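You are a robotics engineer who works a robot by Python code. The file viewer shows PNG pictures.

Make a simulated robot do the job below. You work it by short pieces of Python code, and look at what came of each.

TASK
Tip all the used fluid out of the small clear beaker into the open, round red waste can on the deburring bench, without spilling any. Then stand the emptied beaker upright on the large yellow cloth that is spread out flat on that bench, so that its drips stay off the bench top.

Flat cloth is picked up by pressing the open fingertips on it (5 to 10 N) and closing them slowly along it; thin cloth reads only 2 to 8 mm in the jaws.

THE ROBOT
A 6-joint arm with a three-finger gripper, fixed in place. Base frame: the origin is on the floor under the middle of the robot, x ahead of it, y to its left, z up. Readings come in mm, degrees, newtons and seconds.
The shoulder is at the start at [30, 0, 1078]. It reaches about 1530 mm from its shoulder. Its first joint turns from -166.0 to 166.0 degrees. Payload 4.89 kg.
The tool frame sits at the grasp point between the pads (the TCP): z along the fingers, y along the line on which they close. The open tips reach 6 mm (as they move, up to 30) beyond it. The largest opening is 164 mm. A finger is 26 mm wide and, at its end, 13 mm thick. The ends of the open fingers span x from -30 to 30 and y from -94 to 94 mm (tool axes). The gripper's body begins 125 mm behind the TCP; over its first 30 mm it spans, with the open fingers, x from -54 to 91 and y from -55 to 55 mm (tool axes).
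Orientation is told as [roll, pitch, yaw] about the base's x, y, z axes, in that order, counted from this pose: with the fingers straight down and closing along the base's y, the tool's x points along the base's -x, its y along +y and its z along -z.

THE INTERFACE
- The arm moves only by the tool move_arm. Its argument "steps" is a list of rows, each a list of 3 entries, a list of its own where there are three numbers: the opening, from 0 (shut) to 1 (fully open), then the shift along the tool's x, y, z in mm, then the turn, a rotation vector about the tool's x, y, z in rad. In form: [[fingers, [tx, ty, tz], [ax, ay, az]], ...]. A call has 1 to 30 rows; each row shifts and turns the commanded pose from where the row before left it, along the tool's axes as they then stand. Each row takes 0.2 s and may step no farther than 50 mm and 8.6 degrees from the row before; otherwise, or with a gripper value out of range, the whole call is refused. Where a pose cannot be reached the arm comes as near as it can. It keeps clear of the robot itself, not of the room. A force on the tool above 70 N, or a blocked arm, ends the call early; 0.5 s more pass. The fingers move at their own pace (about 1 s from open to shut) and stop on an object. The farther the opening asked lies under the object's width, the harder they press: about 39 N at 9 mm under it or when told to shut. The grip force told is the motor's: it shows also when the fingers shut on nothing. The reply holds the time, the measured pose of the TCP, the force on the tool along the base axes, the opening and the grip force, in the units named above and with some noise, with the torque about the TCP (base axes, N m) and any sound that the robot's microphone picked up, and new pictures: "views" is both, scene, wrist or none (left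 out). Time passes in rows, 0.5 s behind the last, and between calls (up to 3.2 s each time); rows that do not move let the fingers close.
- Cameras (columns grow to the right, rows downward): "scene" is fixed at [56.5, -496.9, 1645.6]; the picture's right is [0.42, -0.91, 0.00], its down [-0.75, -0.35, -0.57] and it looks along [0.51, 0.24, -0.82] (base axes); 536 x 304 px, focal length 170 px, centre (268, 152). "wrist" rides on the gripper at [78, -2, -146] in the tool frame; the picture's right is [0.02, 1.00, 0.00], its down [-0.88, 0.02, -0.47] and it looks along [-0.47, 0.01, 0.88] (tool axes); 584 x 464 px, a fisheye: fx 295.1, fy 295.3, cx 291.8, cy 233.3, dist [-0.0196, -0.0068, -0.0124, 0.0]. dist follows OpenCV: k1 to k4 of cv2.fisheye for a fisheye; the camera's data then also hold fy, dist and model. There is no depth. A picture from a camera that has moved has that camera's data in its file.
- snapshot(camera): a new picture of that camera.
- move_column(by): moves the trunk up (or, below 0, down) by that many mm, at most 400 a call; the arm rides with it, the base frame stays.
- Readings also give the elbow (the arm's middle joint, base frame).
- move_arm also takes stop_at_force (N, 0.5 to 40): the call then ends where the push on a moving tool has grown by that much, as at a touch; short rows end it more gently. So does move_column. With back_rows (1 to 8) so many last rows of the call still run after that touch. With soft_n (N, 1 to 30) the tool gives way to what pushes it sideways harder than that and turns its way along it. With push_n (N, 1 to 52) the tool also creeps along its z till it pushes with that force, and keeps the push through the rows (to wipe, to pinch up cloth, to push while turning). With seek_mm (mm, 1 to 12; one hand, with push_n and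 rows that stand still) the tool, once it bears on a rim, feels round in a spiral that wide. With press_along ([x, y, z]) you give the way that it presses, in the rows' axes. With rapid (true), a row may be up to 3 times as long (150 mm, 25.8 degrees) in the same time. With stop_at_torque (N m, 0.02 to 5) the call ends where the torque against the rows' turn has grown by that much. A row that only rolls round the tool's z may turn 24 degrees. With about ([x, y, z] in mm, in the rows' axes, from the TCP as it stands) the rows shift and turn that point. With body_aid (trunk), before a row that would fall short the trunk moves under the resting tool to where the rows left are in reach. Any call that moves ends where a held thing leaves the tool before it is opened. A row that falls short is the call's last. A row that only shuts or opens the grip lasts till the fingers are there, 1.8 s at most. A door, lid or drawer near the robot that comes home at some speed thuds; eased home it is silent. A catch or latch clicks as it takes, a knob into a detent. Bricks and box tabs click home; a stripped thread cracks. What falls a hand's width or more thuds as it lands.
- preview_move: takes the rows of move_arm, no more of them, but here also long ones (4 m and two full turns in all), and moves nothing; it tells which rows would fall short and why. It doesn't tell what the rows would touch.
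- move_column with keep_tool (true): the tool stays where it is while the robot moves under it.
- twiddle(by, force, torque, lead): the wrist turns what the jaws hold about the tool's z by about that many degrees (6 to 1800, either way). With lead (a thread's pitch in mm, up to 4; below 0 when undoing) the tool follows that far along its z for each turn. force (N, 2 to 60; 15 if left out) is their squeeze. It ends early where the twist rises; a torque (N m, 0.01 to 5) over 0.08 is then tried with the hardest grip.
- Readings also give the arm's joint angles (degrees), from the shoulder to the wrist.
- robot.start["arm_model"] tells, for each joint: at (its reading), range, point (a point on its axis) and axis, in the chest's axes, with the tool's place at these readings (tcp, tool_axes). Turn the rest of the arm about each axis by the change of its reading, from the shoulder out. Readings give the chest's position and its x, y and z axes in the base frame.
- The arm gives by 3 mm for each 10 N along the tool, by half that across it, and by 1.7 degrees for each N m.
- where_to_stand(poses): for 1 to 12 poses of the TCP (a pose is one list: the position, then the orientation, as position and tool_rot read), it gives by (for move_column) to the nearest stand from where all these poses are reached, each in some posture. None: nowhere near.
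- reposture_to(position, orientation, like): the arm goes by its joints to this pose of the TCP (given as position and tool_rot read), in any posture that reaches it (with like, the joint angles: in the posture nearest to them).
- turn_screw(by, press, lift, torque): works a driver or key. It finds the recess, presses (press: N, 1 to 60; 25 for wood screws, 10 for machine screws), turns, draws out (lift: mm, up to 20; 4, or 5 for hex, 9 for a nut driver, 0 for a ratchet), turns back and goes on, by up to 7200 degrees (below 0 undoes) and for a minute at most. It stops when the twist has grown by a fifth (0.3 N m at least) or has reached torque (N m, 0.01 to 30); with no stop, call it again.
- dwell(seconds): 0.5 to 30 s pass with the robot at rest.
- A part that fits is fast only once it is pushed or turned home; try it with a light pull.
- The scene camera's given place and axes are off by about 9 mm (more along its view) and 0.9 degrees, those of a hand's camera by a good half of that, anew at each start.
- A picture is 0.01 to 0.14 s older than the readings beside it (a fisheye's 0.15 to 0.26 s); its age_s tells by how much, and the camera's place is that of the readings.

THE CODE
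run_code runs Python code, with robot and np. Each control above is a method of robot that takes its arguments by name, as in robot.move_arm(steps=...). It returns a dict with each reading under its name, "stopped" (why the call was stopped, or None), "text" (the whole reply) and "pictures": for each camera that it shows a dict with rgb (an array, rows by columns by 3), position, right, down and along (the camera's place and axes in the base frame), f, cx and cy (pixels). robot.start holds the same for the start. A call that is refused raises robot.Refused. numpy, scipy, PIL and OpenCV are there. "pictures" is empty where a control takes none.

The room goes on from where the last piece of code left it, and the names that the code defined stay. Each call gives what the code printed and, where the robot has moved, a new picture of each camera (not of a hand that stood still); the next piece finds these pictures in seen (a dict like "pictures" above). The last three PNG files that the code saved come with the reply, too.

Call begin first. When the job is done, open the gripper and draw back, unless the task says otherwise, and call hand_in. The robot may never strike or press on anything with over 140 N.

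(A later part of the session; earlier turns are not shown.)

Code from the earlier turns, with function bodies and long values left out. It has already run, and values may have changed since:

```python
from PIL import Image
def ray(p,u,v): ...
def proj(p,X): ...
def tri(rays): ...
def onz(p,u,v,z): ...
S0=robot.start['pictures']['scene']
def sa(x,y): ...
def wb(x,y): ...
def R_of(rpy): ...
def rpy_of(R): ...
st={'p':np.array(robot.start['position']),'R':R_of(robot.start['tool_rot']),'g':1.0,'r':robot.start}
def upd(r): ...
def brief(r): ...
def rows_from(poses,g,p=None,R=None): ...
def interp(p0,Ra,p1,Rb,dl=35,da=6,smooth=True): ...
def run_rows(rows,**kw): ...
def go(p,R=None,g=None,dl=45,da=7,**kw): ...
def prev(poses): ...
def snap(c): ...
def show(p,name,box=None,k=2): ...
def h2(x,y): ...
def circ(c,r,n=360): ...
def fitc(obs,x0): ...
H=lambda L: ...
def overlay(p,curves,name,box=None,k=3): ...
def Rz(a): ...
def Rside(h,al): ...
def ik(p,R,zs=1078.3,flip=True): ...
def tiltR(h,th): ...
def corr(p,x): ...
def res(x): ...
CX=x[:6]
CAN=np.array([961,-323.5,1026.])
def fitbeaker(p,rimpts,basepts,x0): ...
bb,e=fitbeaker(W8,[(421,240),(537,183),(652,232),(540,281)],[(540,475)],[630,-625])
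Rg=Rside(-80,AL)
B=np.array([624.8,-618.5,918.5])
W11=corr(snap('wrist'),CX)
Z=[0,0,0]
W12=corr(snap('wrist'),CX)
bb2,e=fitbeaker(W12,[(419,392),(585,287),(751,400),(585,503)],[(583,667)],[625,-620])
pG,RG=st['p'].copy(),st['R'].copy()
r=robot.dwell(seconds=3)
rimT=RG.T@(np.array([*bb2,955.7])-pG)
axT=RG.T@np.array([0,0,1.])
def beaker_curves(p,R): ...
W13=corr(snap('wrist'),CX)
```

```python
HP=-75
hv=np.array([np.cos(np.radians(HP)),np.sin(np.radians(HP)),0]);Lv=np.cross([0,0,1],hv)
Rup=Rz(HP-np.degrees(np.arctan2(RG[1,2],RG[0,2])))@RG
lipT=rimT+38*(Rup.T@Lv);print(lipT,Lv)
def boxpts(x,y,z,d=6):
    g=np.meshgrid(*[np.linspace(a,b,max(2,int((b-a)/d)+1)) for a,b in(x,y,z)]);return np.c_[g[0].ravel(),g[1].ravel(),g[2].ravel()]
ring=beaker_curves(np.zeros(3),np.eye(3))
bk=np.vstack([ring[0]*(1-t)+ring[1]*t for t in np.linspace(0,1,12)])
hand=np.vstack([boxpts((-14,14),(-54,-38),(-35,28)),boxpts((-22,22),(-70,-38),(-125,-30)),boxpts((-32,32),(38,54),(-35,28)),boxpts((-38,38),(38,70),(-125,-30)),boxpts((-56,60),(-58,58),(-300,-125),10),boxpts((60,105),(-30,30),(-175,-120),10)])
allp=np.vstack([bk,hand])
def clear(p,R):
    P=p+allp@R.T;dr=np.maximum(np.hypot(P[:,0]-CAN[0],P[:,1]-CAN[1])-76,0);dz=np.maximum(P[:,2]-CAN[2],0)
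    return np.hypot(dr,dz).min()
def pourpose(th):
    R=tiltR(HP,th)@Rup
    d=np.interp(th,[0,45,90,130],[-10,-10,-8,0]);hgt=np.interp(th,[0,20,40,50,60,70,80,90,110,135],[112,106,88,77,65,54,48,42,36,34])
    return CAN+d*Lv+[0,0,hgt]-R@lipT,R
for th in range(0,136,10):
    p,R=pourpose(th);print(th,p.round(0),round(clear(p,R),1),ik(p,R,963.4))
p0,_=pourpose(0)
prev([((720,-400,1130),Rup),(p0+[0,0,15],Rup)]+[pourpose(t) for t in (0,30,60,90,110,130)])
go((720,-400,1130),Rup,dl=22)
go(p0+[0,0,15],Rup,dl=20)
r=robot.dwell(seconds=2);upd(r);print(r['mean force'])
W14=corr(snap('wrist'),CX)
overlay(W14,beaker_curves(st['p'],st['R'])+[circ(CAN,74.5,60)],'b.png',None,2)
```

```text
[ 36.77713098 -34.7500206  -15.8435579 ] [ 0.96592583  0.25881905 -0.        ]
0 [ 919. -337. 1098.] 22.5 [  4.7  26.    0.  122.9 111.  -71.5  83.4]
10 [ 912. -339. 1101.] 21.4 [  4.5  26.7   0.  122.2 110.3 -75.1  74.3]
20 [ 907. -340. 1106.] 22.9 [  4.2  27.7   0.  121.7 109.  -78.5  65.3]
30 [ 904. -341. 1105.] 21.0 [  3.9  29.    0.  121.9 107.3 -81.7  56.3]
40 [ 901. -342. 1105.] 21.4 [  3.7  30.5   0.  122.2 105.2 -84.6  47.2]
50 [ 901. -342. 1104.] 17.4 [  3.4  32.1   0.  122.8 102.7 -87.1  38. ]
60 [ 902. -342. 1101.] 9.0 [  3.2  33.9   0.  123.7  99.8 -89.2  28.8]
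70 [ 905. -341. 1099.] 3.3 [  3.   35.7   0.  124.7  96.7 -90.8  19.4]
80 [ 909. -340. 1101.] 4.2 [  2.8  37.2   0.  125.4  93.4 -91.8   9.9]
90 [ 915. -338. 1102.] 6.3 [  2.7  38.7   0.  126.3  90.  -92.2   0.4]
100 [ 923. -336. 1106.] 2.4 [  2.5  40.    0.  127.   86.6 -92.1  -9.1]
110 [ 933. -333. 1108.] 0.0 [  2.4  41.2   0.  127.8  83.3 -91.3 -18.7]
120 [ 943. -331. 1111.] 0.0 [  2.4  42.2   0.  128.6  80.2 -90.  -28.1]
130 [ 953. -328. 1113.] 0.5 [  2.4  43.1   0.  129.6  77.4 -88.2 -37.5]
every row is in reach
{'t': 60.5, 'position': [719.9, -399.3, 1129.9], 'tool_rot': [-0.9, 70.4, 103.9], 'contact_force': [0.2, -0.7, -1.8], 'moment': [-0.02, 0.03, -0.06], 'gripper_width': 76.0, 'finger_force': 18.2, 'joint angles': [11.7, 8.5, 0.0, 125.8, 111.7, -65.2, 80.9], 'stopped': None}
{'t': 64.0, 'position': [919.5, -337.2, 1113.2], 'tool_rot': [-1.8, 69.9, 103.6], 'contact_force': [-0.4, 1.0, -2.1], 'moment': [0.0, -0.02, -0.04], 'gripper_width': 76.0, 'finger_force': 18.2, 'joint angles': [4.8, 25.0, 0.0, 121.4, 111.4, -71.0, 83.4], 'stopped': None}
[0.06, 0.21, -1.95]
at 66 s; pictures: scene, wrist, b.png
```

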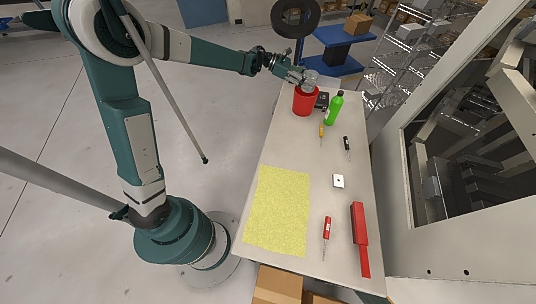

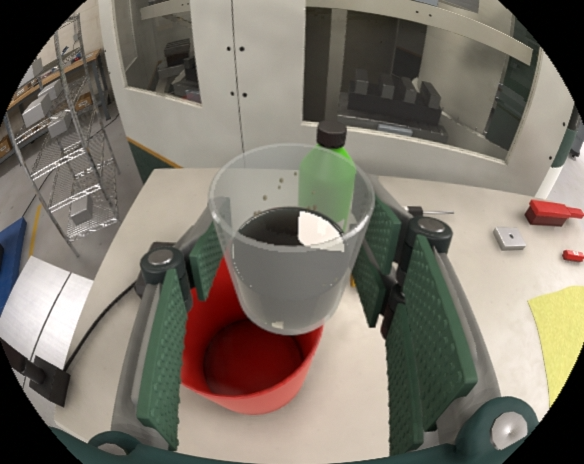

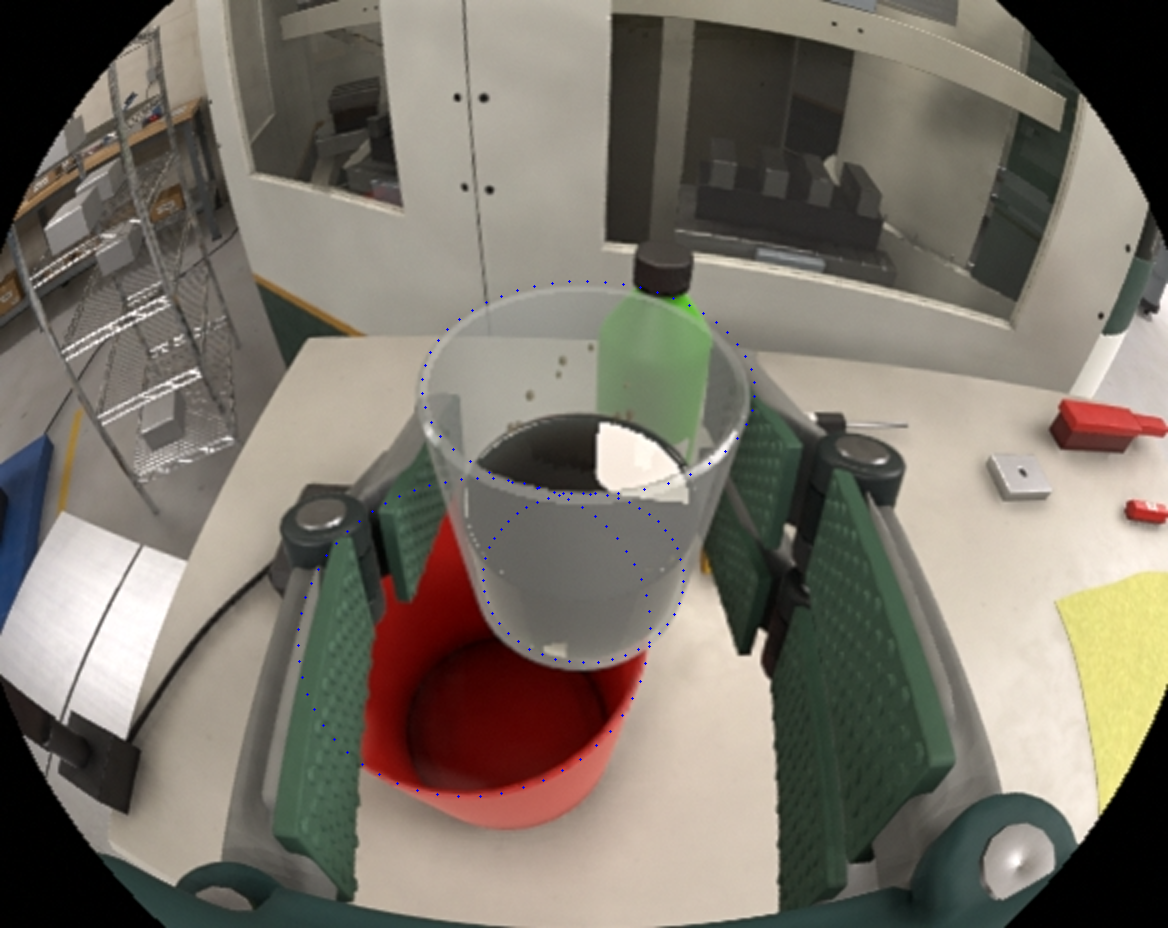

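```python
def pourpose(th):
    R=tiltR(HP,th)@Rup
    d=np.interp(th,[0,45,90,130],[-10,-10,-8,0]);hgt=np.interp(th,[0,20,40,50,60,70,80,90,100,110,120,135],[120,108,88,79,72,66,60,54,53,53,52,50])
    return CAN+d*Lv+[0,0,hgt]-R@lipT,R
print([(th,round(clear(*pourpose(th)),1)) for th in range(0,136,10)])
def pour(a,b,n,hold=0,ease=False):
    s=np.arange(1,n+1)/n
    if ease: s=3*s*s-2*s**3
    rows=rows_from([pourpose(a+(b-a)*t) for t in s],st['g'])+[[st['g'],Z,Z]]*hold
    r=run_rows(rows);brief(r);print('lip',(st['p']+st['R']@lipT-CAN).round(1));return r
go(pourpose(0)[0],Rup,dl=5)
pour(0,40,24,ease=True)
r=robot.dwell(seconds=1);upd(r)
W15=corr(snap('wrist'),CX)
lip=st['p']+st['R']@lipT
overlay(W15,beaker_curves(st['p'],st['R'])+[circ(CAN,74.5,60),lip-np.outer(np.arange(0,200,8),[0,0,1])],'b.png',None,2)
show(snap('scene'),'a.png',(240,40,360,140),8)
```

```text
[(0, np.float64(30.5)), (10, np.float64(26.4)), (20, np.float64(24.9)), (30, np.float64(22.0)), (40, np.float64(21.4)), (50, np.float64(19.4)), (60, np.float64(16.0)), (70, np.float64(15.3)), (80, np.float64(16.2)), (90, np.float64(18.3)), (100, np.float64(16.1)), (110, np.float64(15.6)), (120, np.float64(15.2)), (130, np.float64(15.7))]
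{'t': 67.1, 'position': [919.2, -336.3, 1104.7], 'tool_rot': [-0.3, 69.9, 104.5], 'contact_force': [0.4, 1.1, -2.1], 'moment': [-0.01, 0.05, -0.05], 'gripper_width': 76.0, 'finger_force': 18.5, 'joint angles': [4.7, 25.6, 0.0, 122.0, 111.2, -71.7, 83.2], 'stopped': None}
{'t': 72.4, 'position': [901.0, -341.2, 1106.2], 'tool_rot': [68.4, 46.6, 165.9], 'contact_force': [-0.8, 0.2, -2.8], 'moment': [0.01, -0.03, -0.01], 'gripper_width': 76.0, 'finger_force': 18.1, 'joint angles': [3.6, 30.5, 0.0, 122.3, 104.7, -84.7, 47.2], 'stopped': None}
lip [-10.1  -1.8  88.7]
at 74 s; pictures: scene, wrist, b.png, a.png
```

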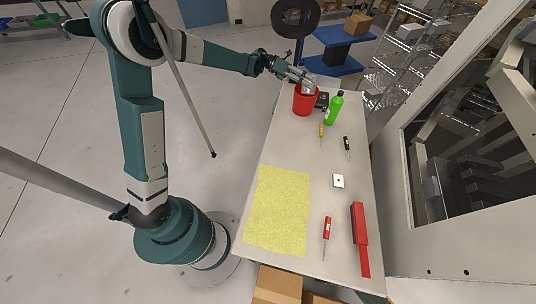

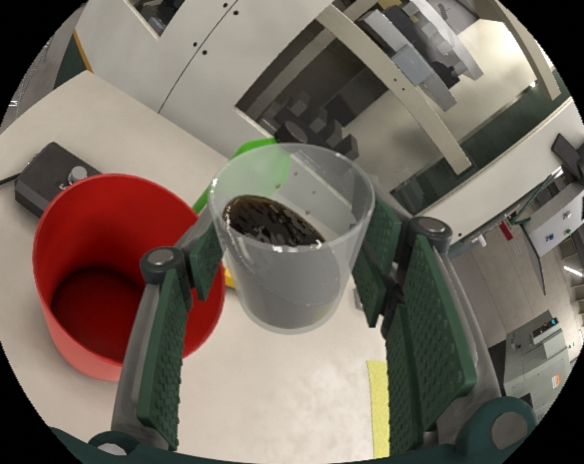

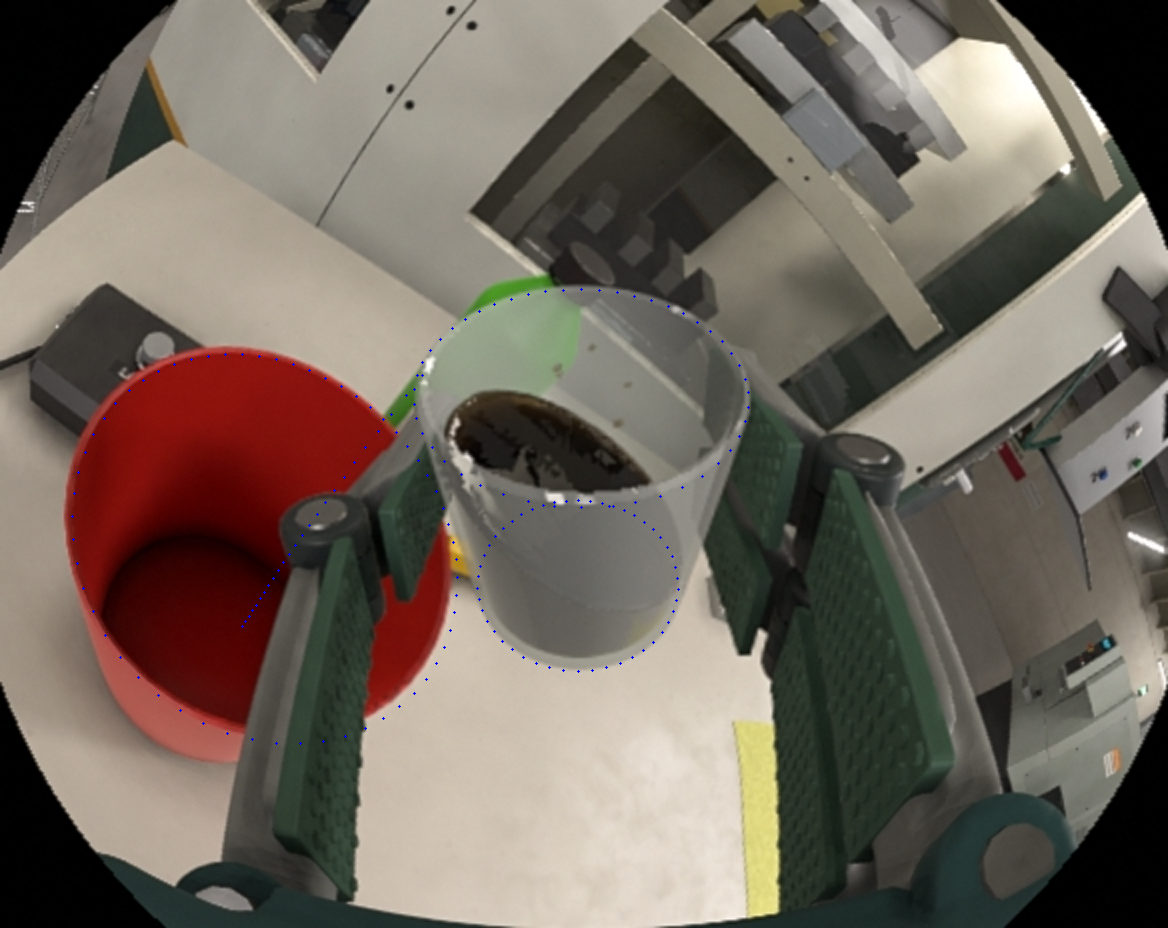

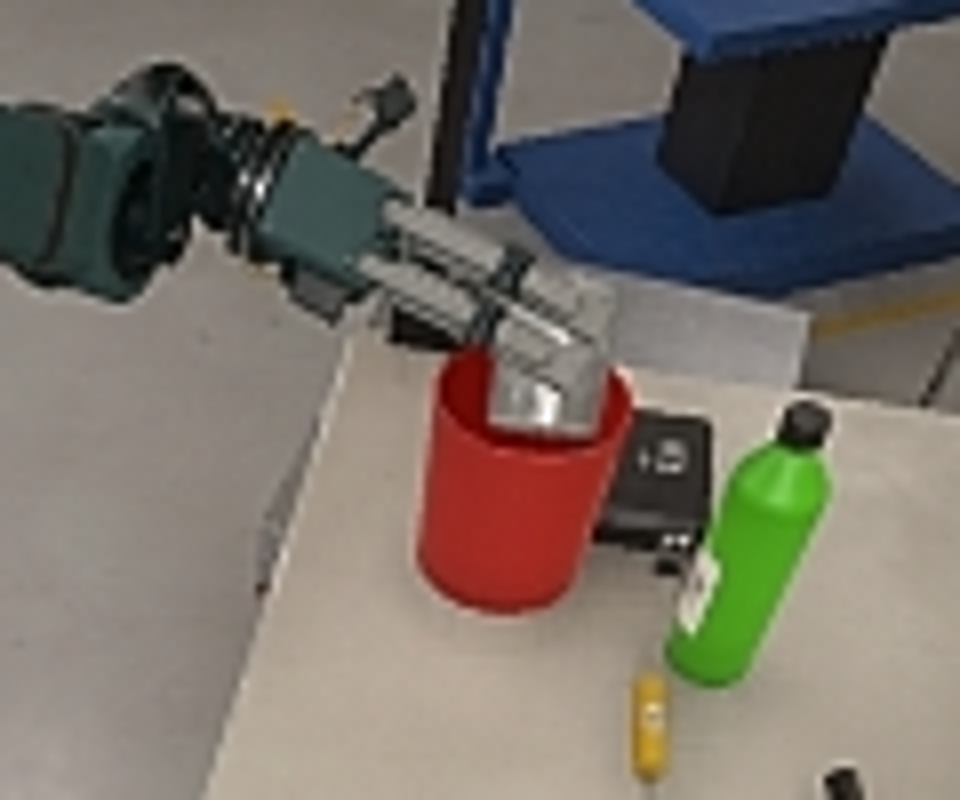

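```python
pour(40,74,30)
Wa=snap('wrist');show(Wa,'a.png')
pour(74,104,24)
Wb=snap('wrist');show(Wb,'b.png')
```

```text
{'t': 80.3, 'position': [907.4, -340.7, 1112.1], 'tool_rot': [84.5, 15.4, 174.1], 'contact_force': [0.1, 0.9, -1.0], 'moment': [-0.01, 0.02, -0.02], 'gripper_width': 76.0, 'finger_force': 17.7, 'joint angles': [2.9, 35.9, 0.0, 123.9, 95.3, -91.5, 15.6], 'stopped': None}
lip [-7.6 -2.7 64. ]
{'t': 86.3, 'position': [928.0, -336.3, 1122.0], 'tool_rot': [94.8, -13.0, 174.1], 'contact_force': [0.0, -0.1, -1.4], 'moment': [-0.05, 0.01, 0.0], 'gripper_width': 76.0, 'finger_force': 16.9, 'joint angles': [2.5, 39.9, 0.0, 126.1, 85.2, -92.2, -13.1], 'stopped': None}
lip [-4.1 -2.8 52.7]
at 87 s; pictures: scene, wrist, a.png, b.png
```

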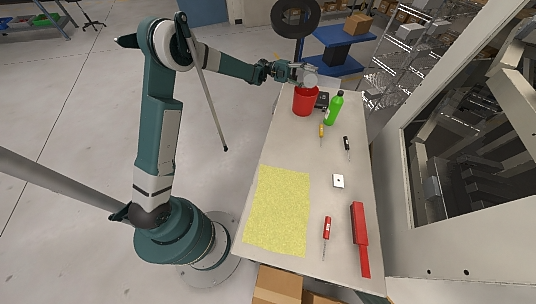

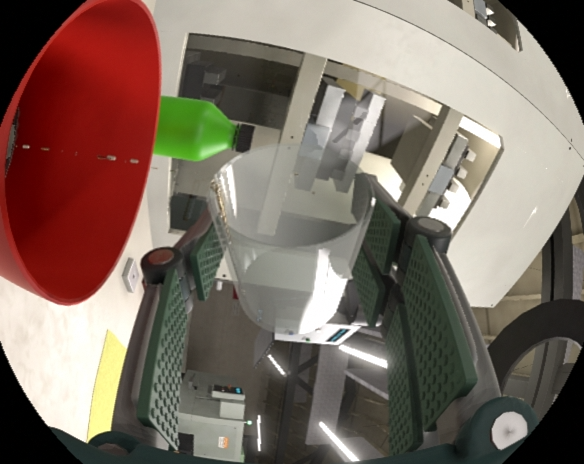

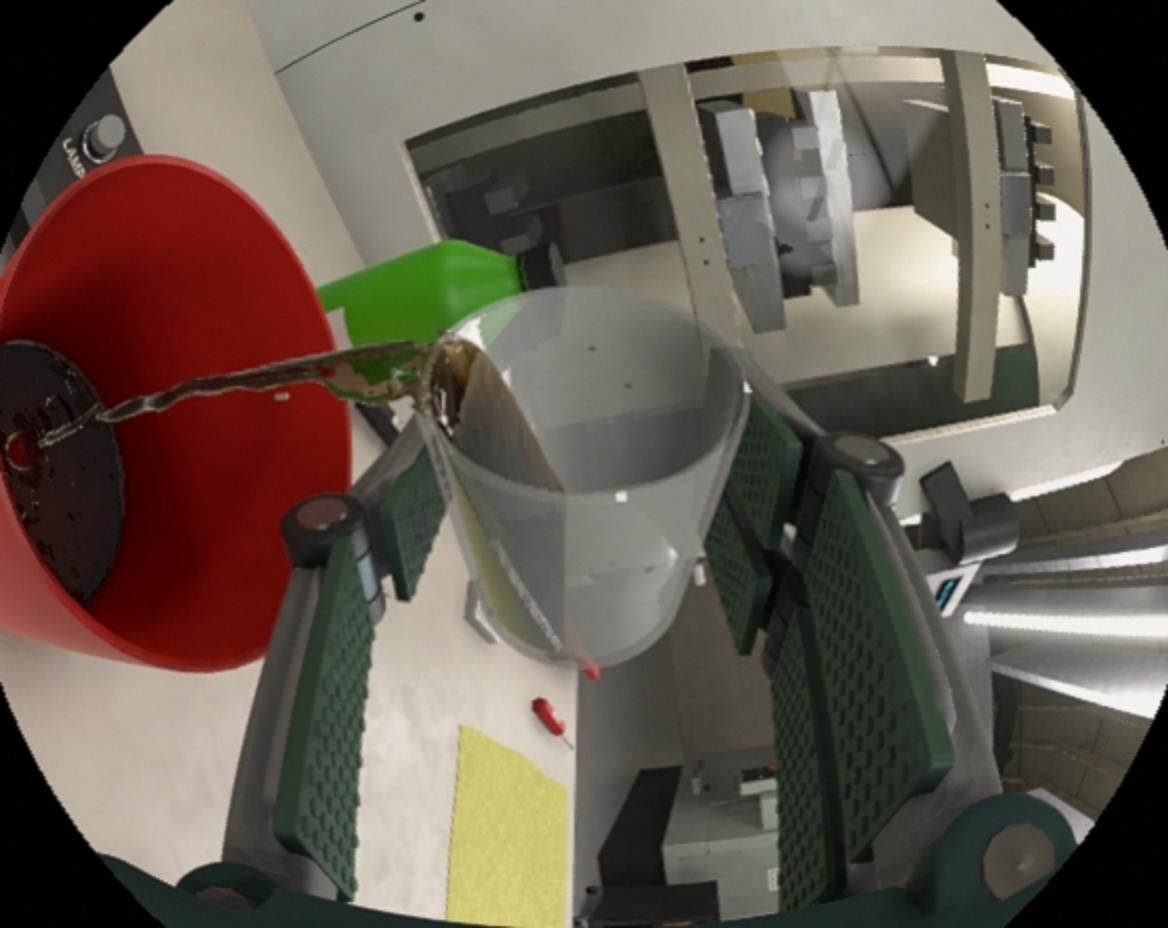

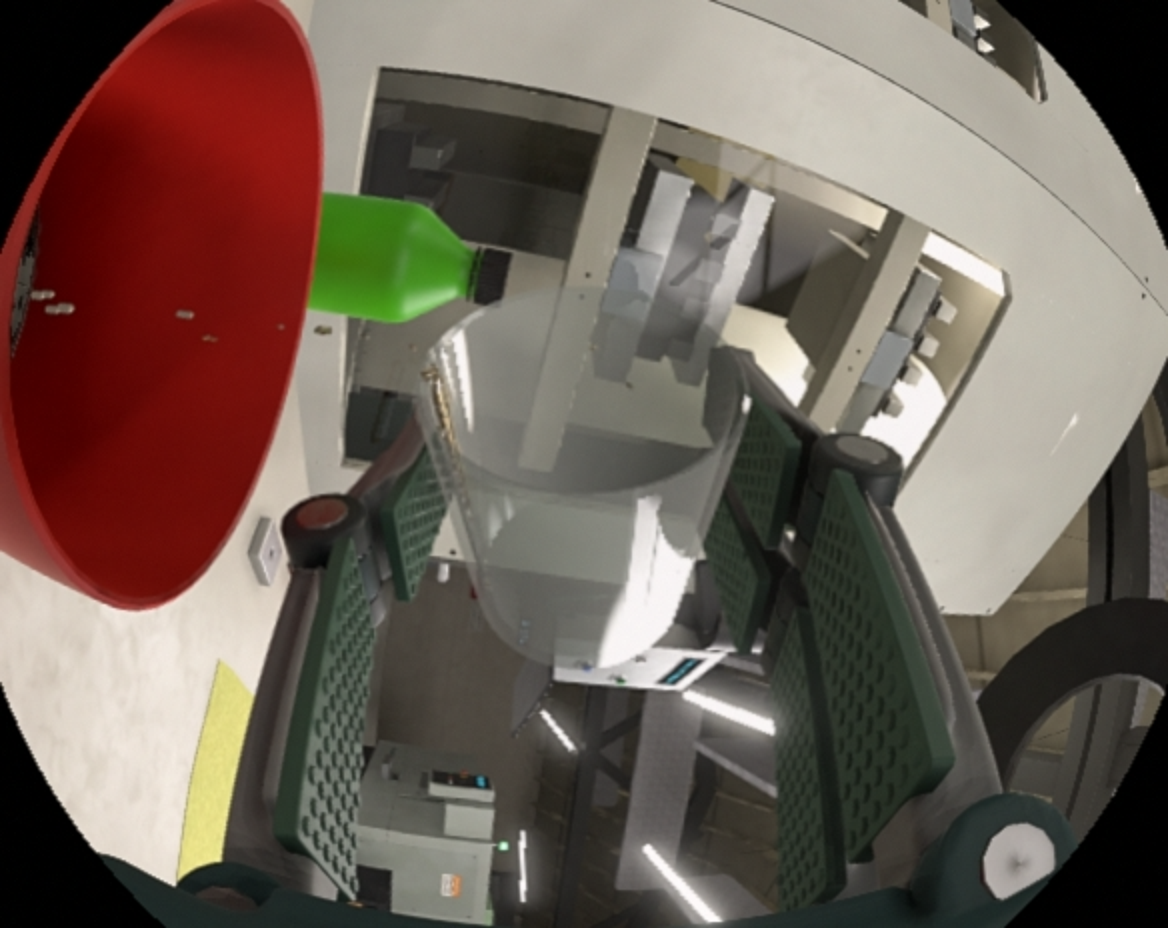

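```python
Wbc=corr(Wb,CX)
obs=[(S0,[(270.5,15),(321,13),(296,38.5),(278,31),(314,31)]),(Wbc,H([(983,705),(1030,645),(1090,608),(1160,598)]))]
print(fitc(obs,[950,-220,1370,110]))
pour(104,130,18)
r=robot.dwell(seconds=6);upd(r);print(r['mean force'])
Wa=snap('wrist');show(Wa,'a.png')
r=robot.dwell(seconds=6);upd(r);print(r['mean force'])
Wb2=snap('wrist');show(Wb2,'b.png',(100,100,420,360),3.5)
```

```text
(array([ 820.8, -241.9, 1389.7,  119.7]), np.float64(24.38))
{'t': 93.1, 'position': [952.4, -327.3, 1127.3], 'tool_rot': [106.0, -36.5, 170.0], 'contact_force': [-0.6, 0.4, -1.9], 'moment': [-0.02, -0.03, 0.03], 'gripper_width': 76.0, 'finger_force': 16.1, 'joint angles': [2.3, 42.1, 0.0, 128.7, 77.1, -88.1, -37.2], 'stopped': None}
lip [-0.6  0.5 49.1]
[-0.03, 0.03, -0.55]
[-0.02, 0.1, -0.53]
at 105 s; pictures: scene, wrist, a.png, b.png
```

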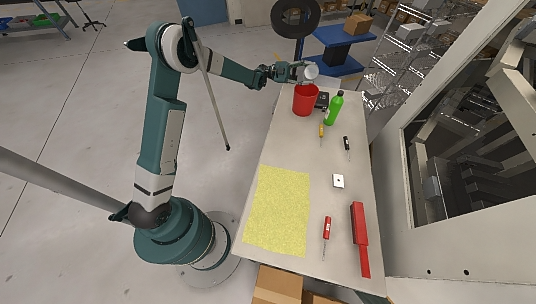

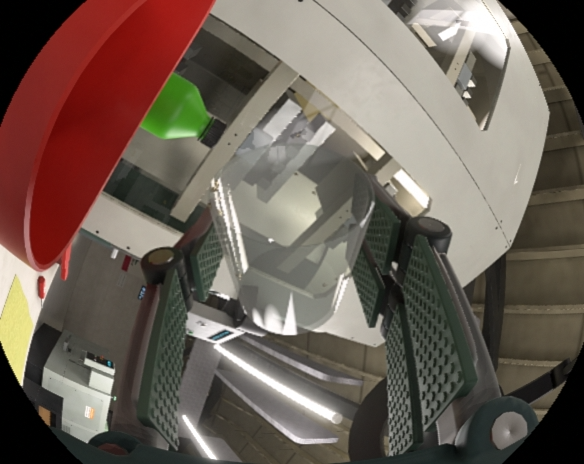

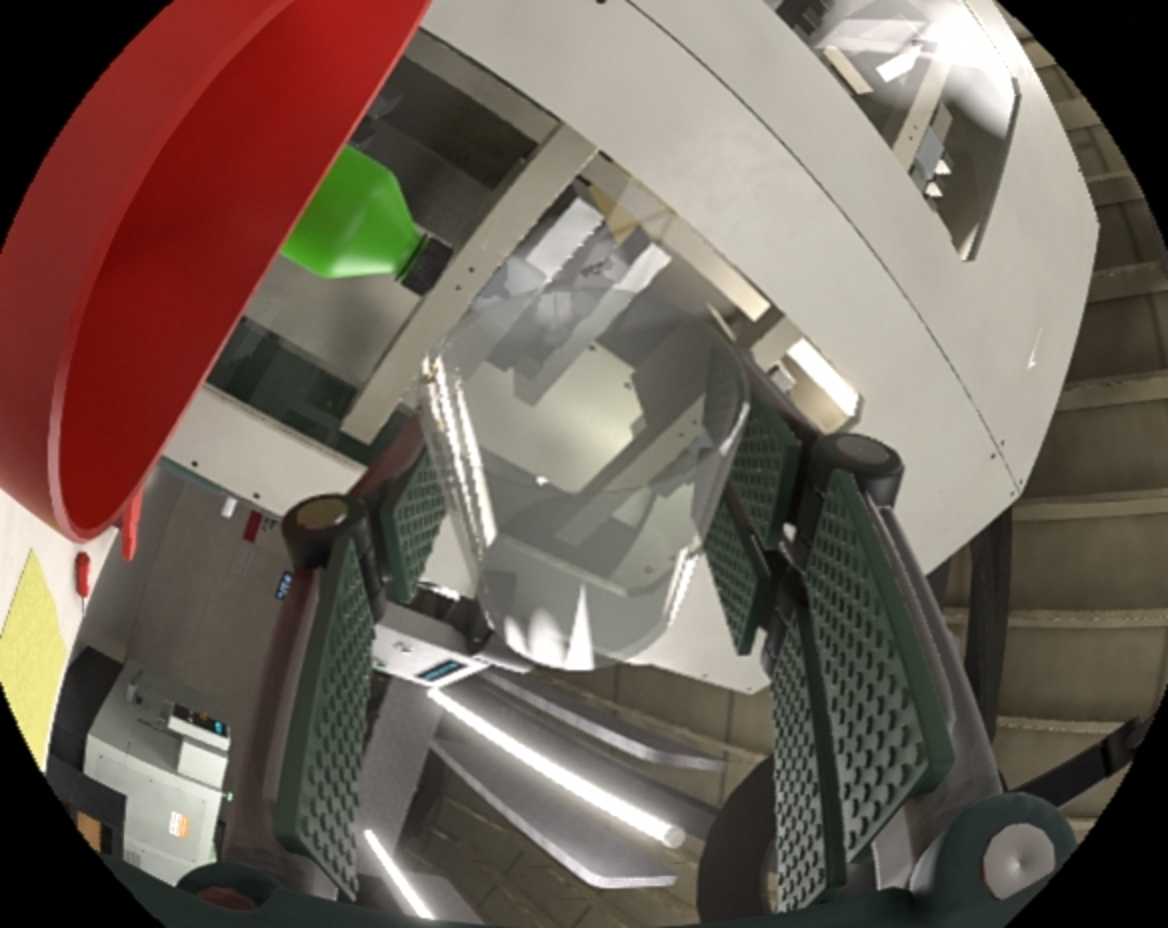

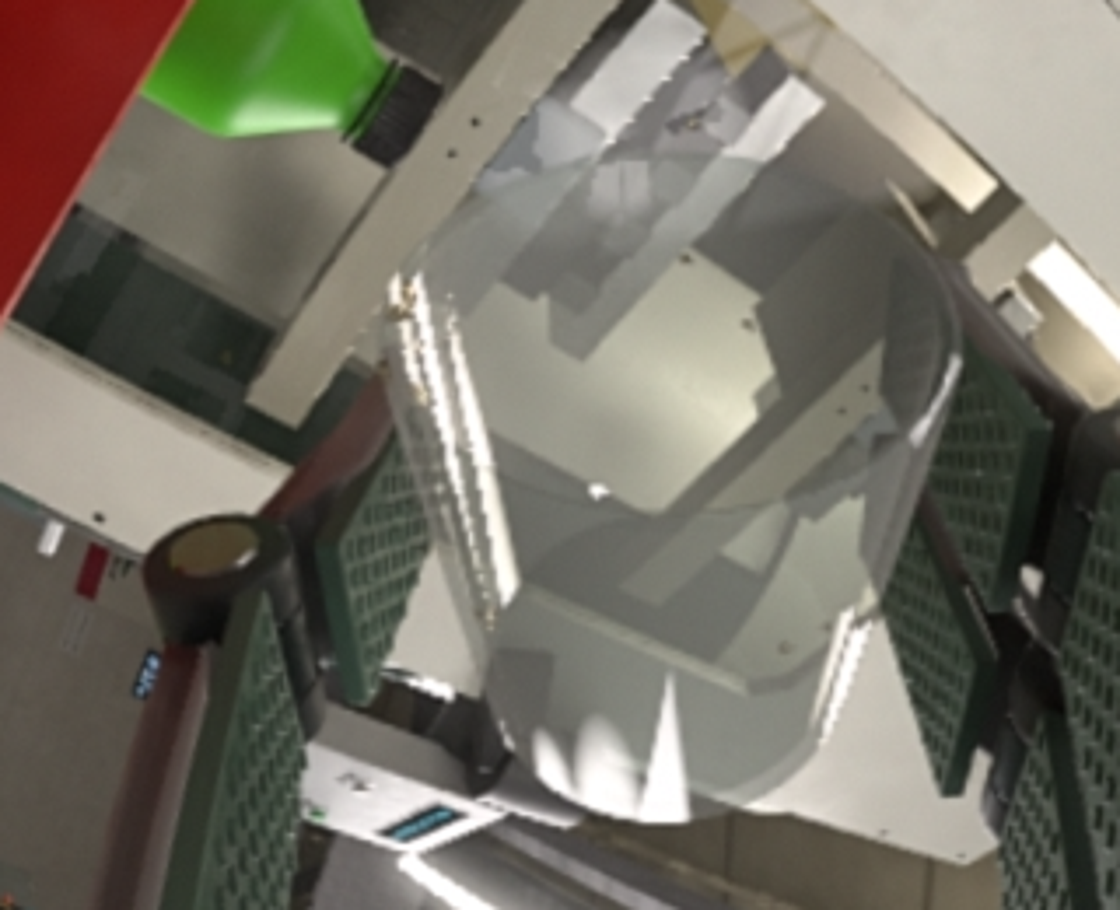

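```python
r=robot.dwell(seconds=8);upd(r);print(r['mean force'])
pour(130,60,24,ease=True)
pour(60,0,24,ease=True)
r=robot.dwell(seconds=3);upd(r);print(r['mean force'])
W16=corr(snap('wrist'),CX)
overlay(W16,beaker_curves(st['p'],st['R']),'b.png',None,2)
```

```text
[0.02, 0.11, -0.52]
{'t': 118.5, 'position': [902.2, -341.6, 1108.6], 'tool_rot': [78.6, 28.2, 172.2], 'contact_force': [0.0, 0.2, -0.9], 'moment': [0.02, 0.01, -0.03], 'gripper_width': 76.0, 'finger_force': 17.0, 'joint angles': [3.2, 33.4, 0.0, 123.1, 99.9, -89.1, 28.5], 'stopped': None}
lip [-9.2 -2.3 72.7]
{'t': 123.5, 'position': [918.5, -336.8, 1105.5], 'tool_rot': [-0.5, 70.2, 104.4], 'contact_force': [-0.1, 0.3, -0.6], 'moment': [-0.04, 0.0, 0.0], 'gripper_width': 75.3, 'finger_force': 17.1, 'joint angles': [4.7, 25.6, 0.0, 122.3, 110.9, -71.6, 83.3], 'stopped': None}
lip [ -9.7  -2.  119.6]
[0.04, -0.08, -0.53]
at 127 s; pictures: scene, wrist, b.png
```

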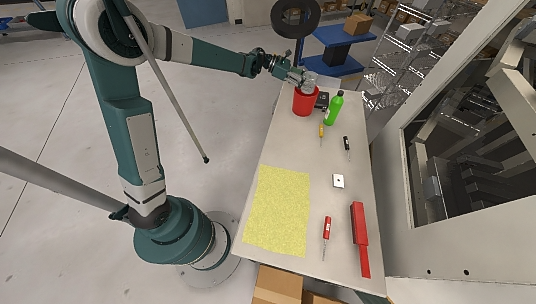

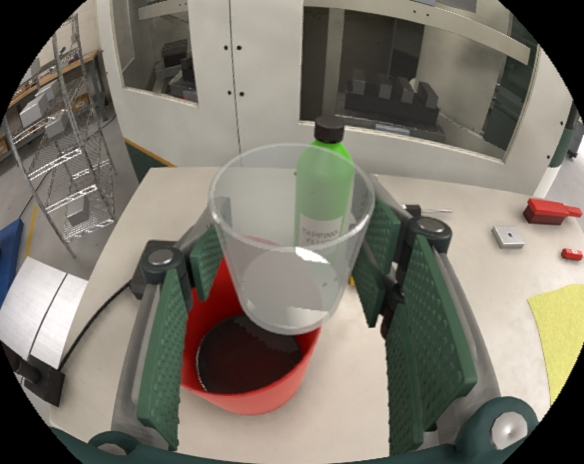

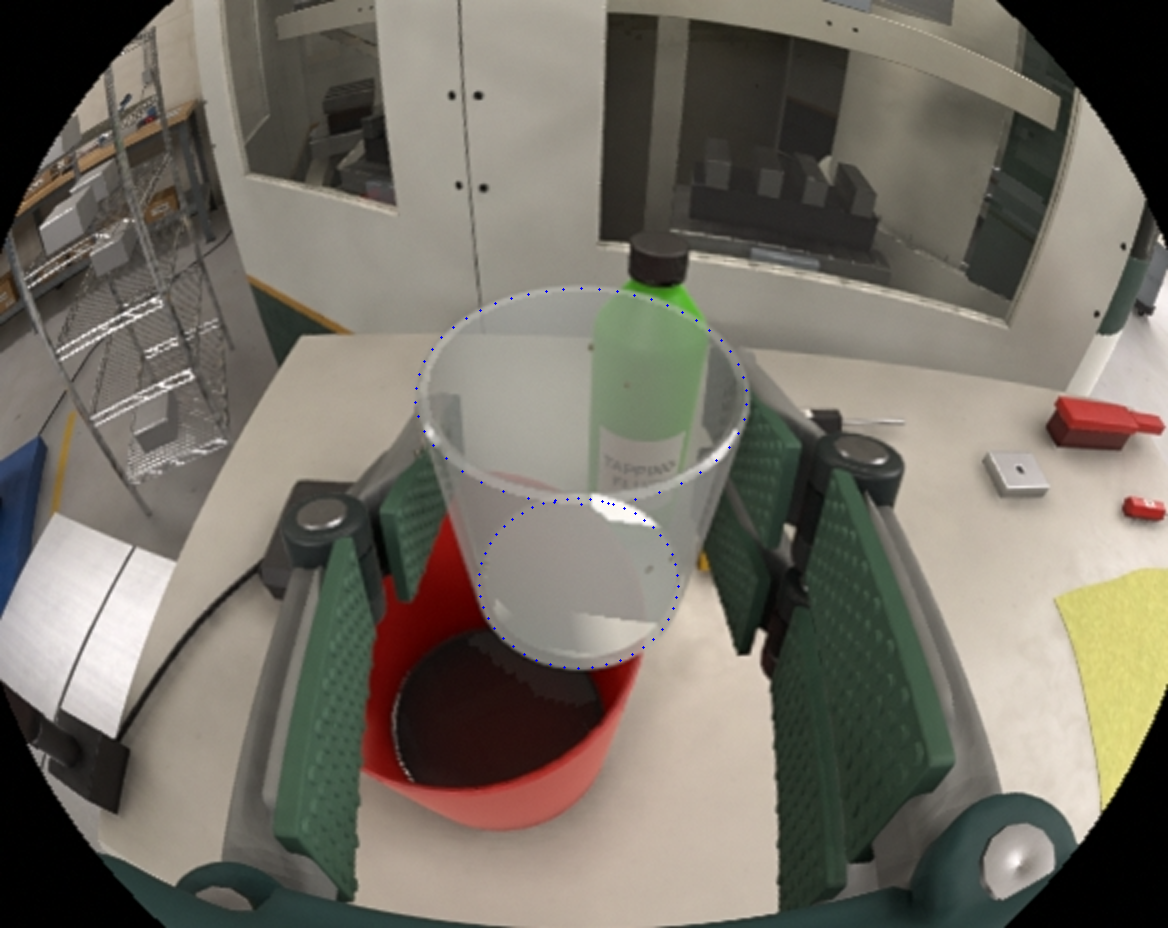

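```python
Rp=Rz(-112-HP)@Rup
P=np.array([318,-436,917.5])
for q in (P+[0,0,100],P,P-90*Rp[:,2],P-120*Rp[:,2]+[0,0,120]): print(ik(q,Rp,963.4))
prev([((700,-360,1120),Rup),(P+[60,0,130],Rp),(P+[0,0,60],Rp),(P,Rp),(P-90*Rp[:,2],Rp),(P-120*Rp[:,2]+[0,0,120],Rp)])
go((760,-350,1125),Rup,dl=30)
go(P+[130,10,140],Rp,dl=30)
r=robot.dwell(seconds=0.5);upd(r)
W17=corr(snap('wrist'),CX)
overlay(W17,[circ([P[0],P[1],867],36,40)],'b.png',None,2)
```

```text
[ 24.3   0.2   0.  143.1 109.9 -87.9  89.6]
[ 24.3  15.    0.  161.  109.9 -87.9  89.6]
[ 13.1  10.4   0.  155.3 110.1 -98.4  93.5]
[   9.5   -5.7    0.   133.1  110.3 -101.8   94.7]
every row is in reach
{'t': 129.8, 'position': [759.0, -349.4, 1124.3], 'tool_rot': [-1.9, 70.0, 103.0], 'contact_force': [-0.5, 0.7, -0.5], 'moment': [0.03, 0.01, 0.02], 'gripper_width': 75.3, 'finger_force': 17.1, 'joint angles': [6.9, 11.5, 0.0, 125.8, 111.3, -69.4, 82.9], 'stopped': None}
{'t': 133.6, 'position': [447.3, -428.1, 1058.0], 'tool_rot': [-1.3, 70.3, 66.8], 'contact_force': [0.3, 0.6, -0.8], 'moment': [0.01, -0.01, 0.05], 'gripper_width': 75.3, 'finger_force': 16.8, 'joint angles': [17.9, 6.6, 0.0, 136.1, 109.7, -93.8, 91.8], 'stopped': None}
at 134 s; pictures: scene, wrist, b.png
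```

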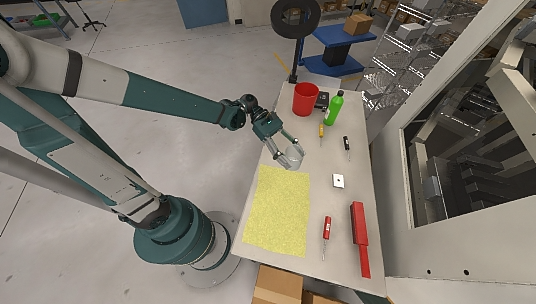

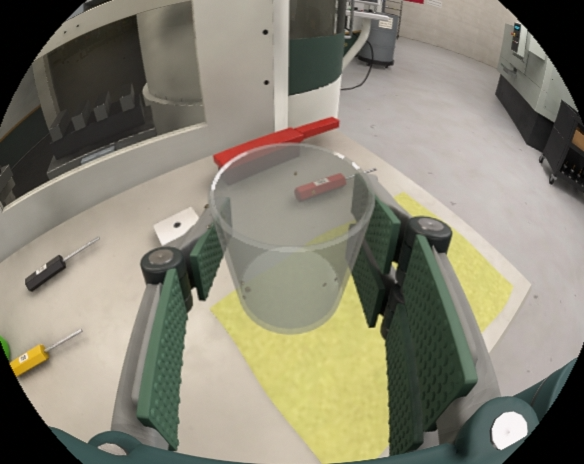

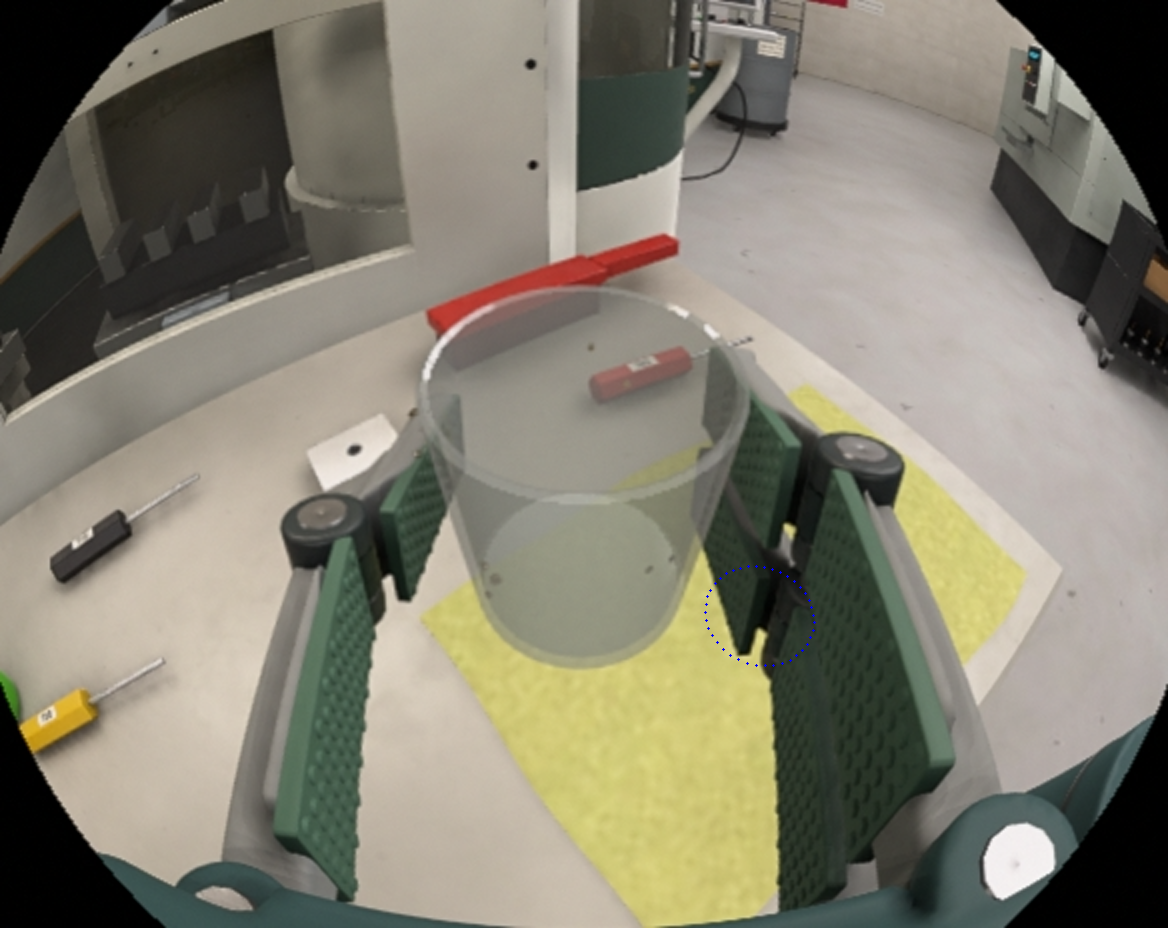

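```python
go(P+[0,0,70],Rp,dl=25)
go(P+[0,0,14],Rp,dl=12)
r=robot.dwell(seconds=0.6);upd(r);print('axis',st['R']@axT,st['p'])
dn=(st['R'].T@np.array([0,0,-1.2])).tolist()
r=run_rows([[st['g'],dn,Z]]*20,stop_at_force=2.5);brief(r)
r=robot.dwell(seconds=1);upd(r);print(r['text']);print('axis',st['R']@axT)
```

```text
{'t': 136.3, 'position': [319.0, -436.0, 987.3], 'tool_rot': [-0.6, 69.9, 67.4], 'contact_force': [0.7, 0.3, 0.3], 'moment': [0.02, 0.0, 0.0], 'gripper_width': 75.3, 'finger_force': 17.1, 'joint angles': [24.3, 4.2, 0.0, 148.3, 110.1, -87.9, 89.4], 'stopped': None}
{'t': 138.1, 'position': [317.3, -436.7, 932.5], 'tool_rot': [-0.6, 70.1, 67.3], 'contact_force': [-0.8, -0.1, -0.9], 'moment': [0.0, 0.01, -0.02], 'gripper_width': 75.3, 'finger_force': 17.0, 'joint angles': [24.2, 12.4, 0.0, 158.2, 110.0, -88.0, 89.5], 'stopped': None}
axis [ 0.00206201 -0.00276764  0.99999404] [ 317.1 -436.7  932.7]
STOP t: 142.1
position: [318.5, -435.0, 917.9]
tool_rot: [-0.9, 70.0, 67.1]
contact_force: [0.4, 0.2, 2.4]
moment: [-0.04, -0.04, 0.01]
gripper_width: 75.3
finger_force: 16.8
joint angles: [24.3, 14.7, 0.0, 160.8, 110.0, -87.9, 89.5]
elbow: [167.3, -61.0, 1535.3]
joints allow a turn about the tool's z of: [80.0, -260.0]
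trunk travel left (down, up): [-10.0, 380.0]
chest position: [-0.0, -0.5, 963.4]
chest axes: [[1.0, 0.0, 0.0], [0.0, 1.0, -0.0001], [0.0, 0.0001, 1.0]]
stopped in row 14: the force on the tool changed by as much as was asked; the commanded pose now lies on the row's line, as far along as the tool got
{'t': 142.1, 'position': [318.5, -435.0, 917.9], 'tool_rot': [-0.9, 70.0, 67.1], 'contact_force': [0.4, 0.2, 2.4], 'moment': [-0.04, -0.04, 0.01], 'gripper_width': 75.3, 'finger_force': 16.8, 'joint angles': [24.3, 14.7, 0.0, 160.8, 110.0, -87.9, 89.5], 'stopped': "stopped in row 14: the force on the tool changed by as much as was asked; the commanded pose now lies on the row's line, as far along as the tool got"}
t: 143.1
position: [318.5, -435.0, 917.7]
tool_rot: [-0.9, 70.0, 67.1]
contact_force: [0.0, -1.0, 2.5]
mean force: [-0.2, -0.03, 2.42]
moment: [-0.03, -0.06, 0.02]
gripper_width: 75.3
finger_force: 16.5
joint angles: [24.3, 14.8, 0.0, 160.9, 110.0, -87.9, 89.5]
elbow: [166.3, -61.6, 1538.9]
trunk travel left (down, up): [-10.0, 380.0]
chest position: [-0.0, -0.5, 963.4]
chest axes: [[1.0, 0.0, 0.0], [0.0, 1.0, 0.0], [0.0, 0.0, 1.0]]
axis [ 4.14595751e-04 -2.07190229e-03  9.99997768e-01]
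at 143 s; pictures: scene, wrist
```

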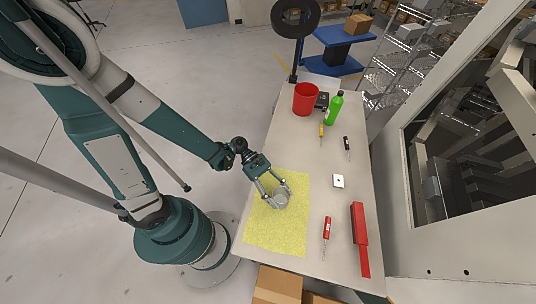

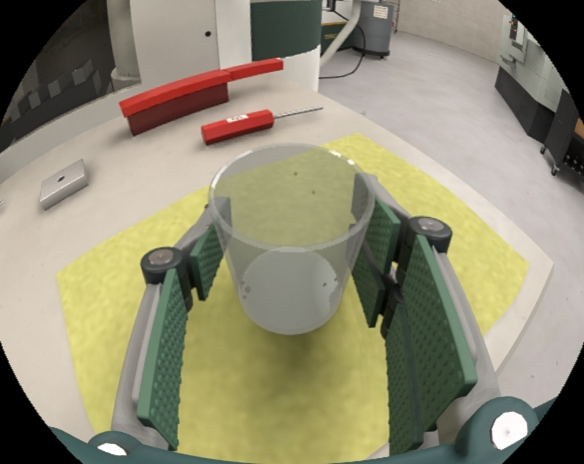

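```python
r=run_rows([[g,Z,Z] for g in (0.46,0.48,0.51,0.55,0.6,0.66,0.72,0.75,0.75,0.75)]);brief(r);st['g']=0.75
go(st['p']-100*st['R'][:,2]+[0,0,8],st['R'],dl=14)
robot.dwell(seconds=0.5)
show(snap('wrist'),'a.png')
```

```text
{'t': 146.5, 'position': [318.6, -435.0, 917.5], 'tool_rot': [-1.3, 69.9, 66.7], 'contact_force': [0.4, 0.0, -0.7], 'moment': [0.02, 0.02, -0.01], 'gripper_width': 123.2, 'finger_force': 0.1, 'joint angles': [24.2, 14.8, 0.0, 160.9, 110.0, -87.8, 89.7], 'stopped': None}
{'t': 149.2, 'position': [354.5, -348.1, 959.2], 'tool_rot': [-1.3, 69.9, 66.6], 'contact_force': [0.2, 0.6, -0.4], 'moment': [0.06, -0.02, 0.05], 'gripper_width': 123.2, 'finger_force': 0.0, 'joint angles': [11.8, 8.7, 0.0, 153.1, 110.3, -99.5, 94.0], 'stopped': None}
at 150 s; pictures: scene, wrist, a.png
```

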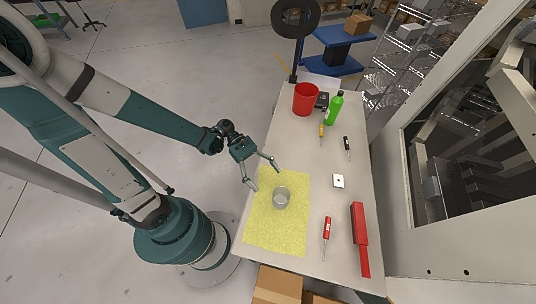

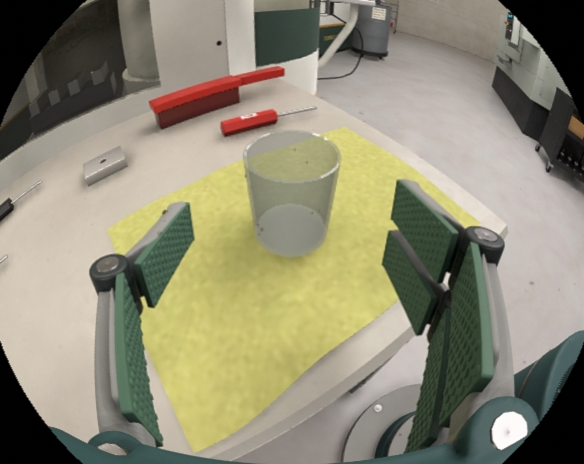

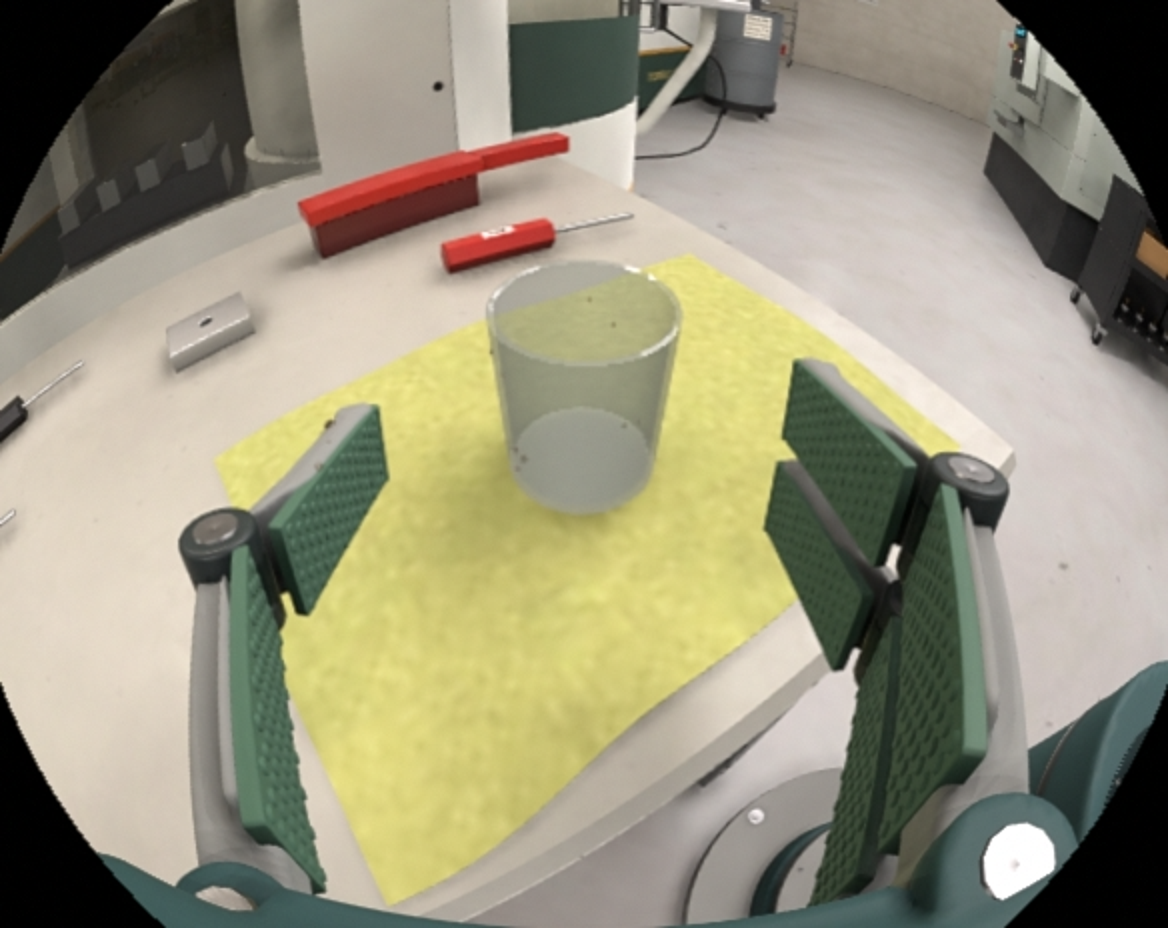

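```python
go(st['p']+[30,20,130],st['R'],dl=30)
go((620,-260,1150),Rside(-85,30),g=1.0,dl=35)
robot.dwell(seconds=1)
Wf=snap('wrist');show(Wf,'a.png')
Sf=snap('scene')
im=np.hstack([S0['rgb'][60:290,220:400],Sf['rgb'][60:290,220:400]])
Image.fromarray(im).resize((1440,920),Image.BICUBIC).save('b.png')
```

```text
{'t': 151.5, 'position': [381.5, -328.5, 1090.1], 'tool_rot': [-1.1, 69.6, 66.8], 'contact_force': [-0.6, -0.2, -0.4], 'moment': [-0.01, 0.0, 0.02], 'gripper_width': 123.2, 'finger_force': 0.0, 'joint angles': [8.7, -4.7, 0.0, 131.4, 110.8, -102.5, 95.1], 'stopped': None}
{'t': 154.1, 'position': [624.0, -260.1, 1148.2], 'tool_rot': [0.2, 60.4, 94.8], 'contact_force': [0.6, 0.9, -0.9], 'moment': [-0.04, 0.06, -0.04], 'gripper_width': 163.9, 'finger_force': 0.2, 'joint angles': [0.2, -0.8, 0.0, 118.5, 119.6, -85.7, 87.5], 'stopped': None}
at 155 s; pictures: scene, wrist, a.png, b.png
```

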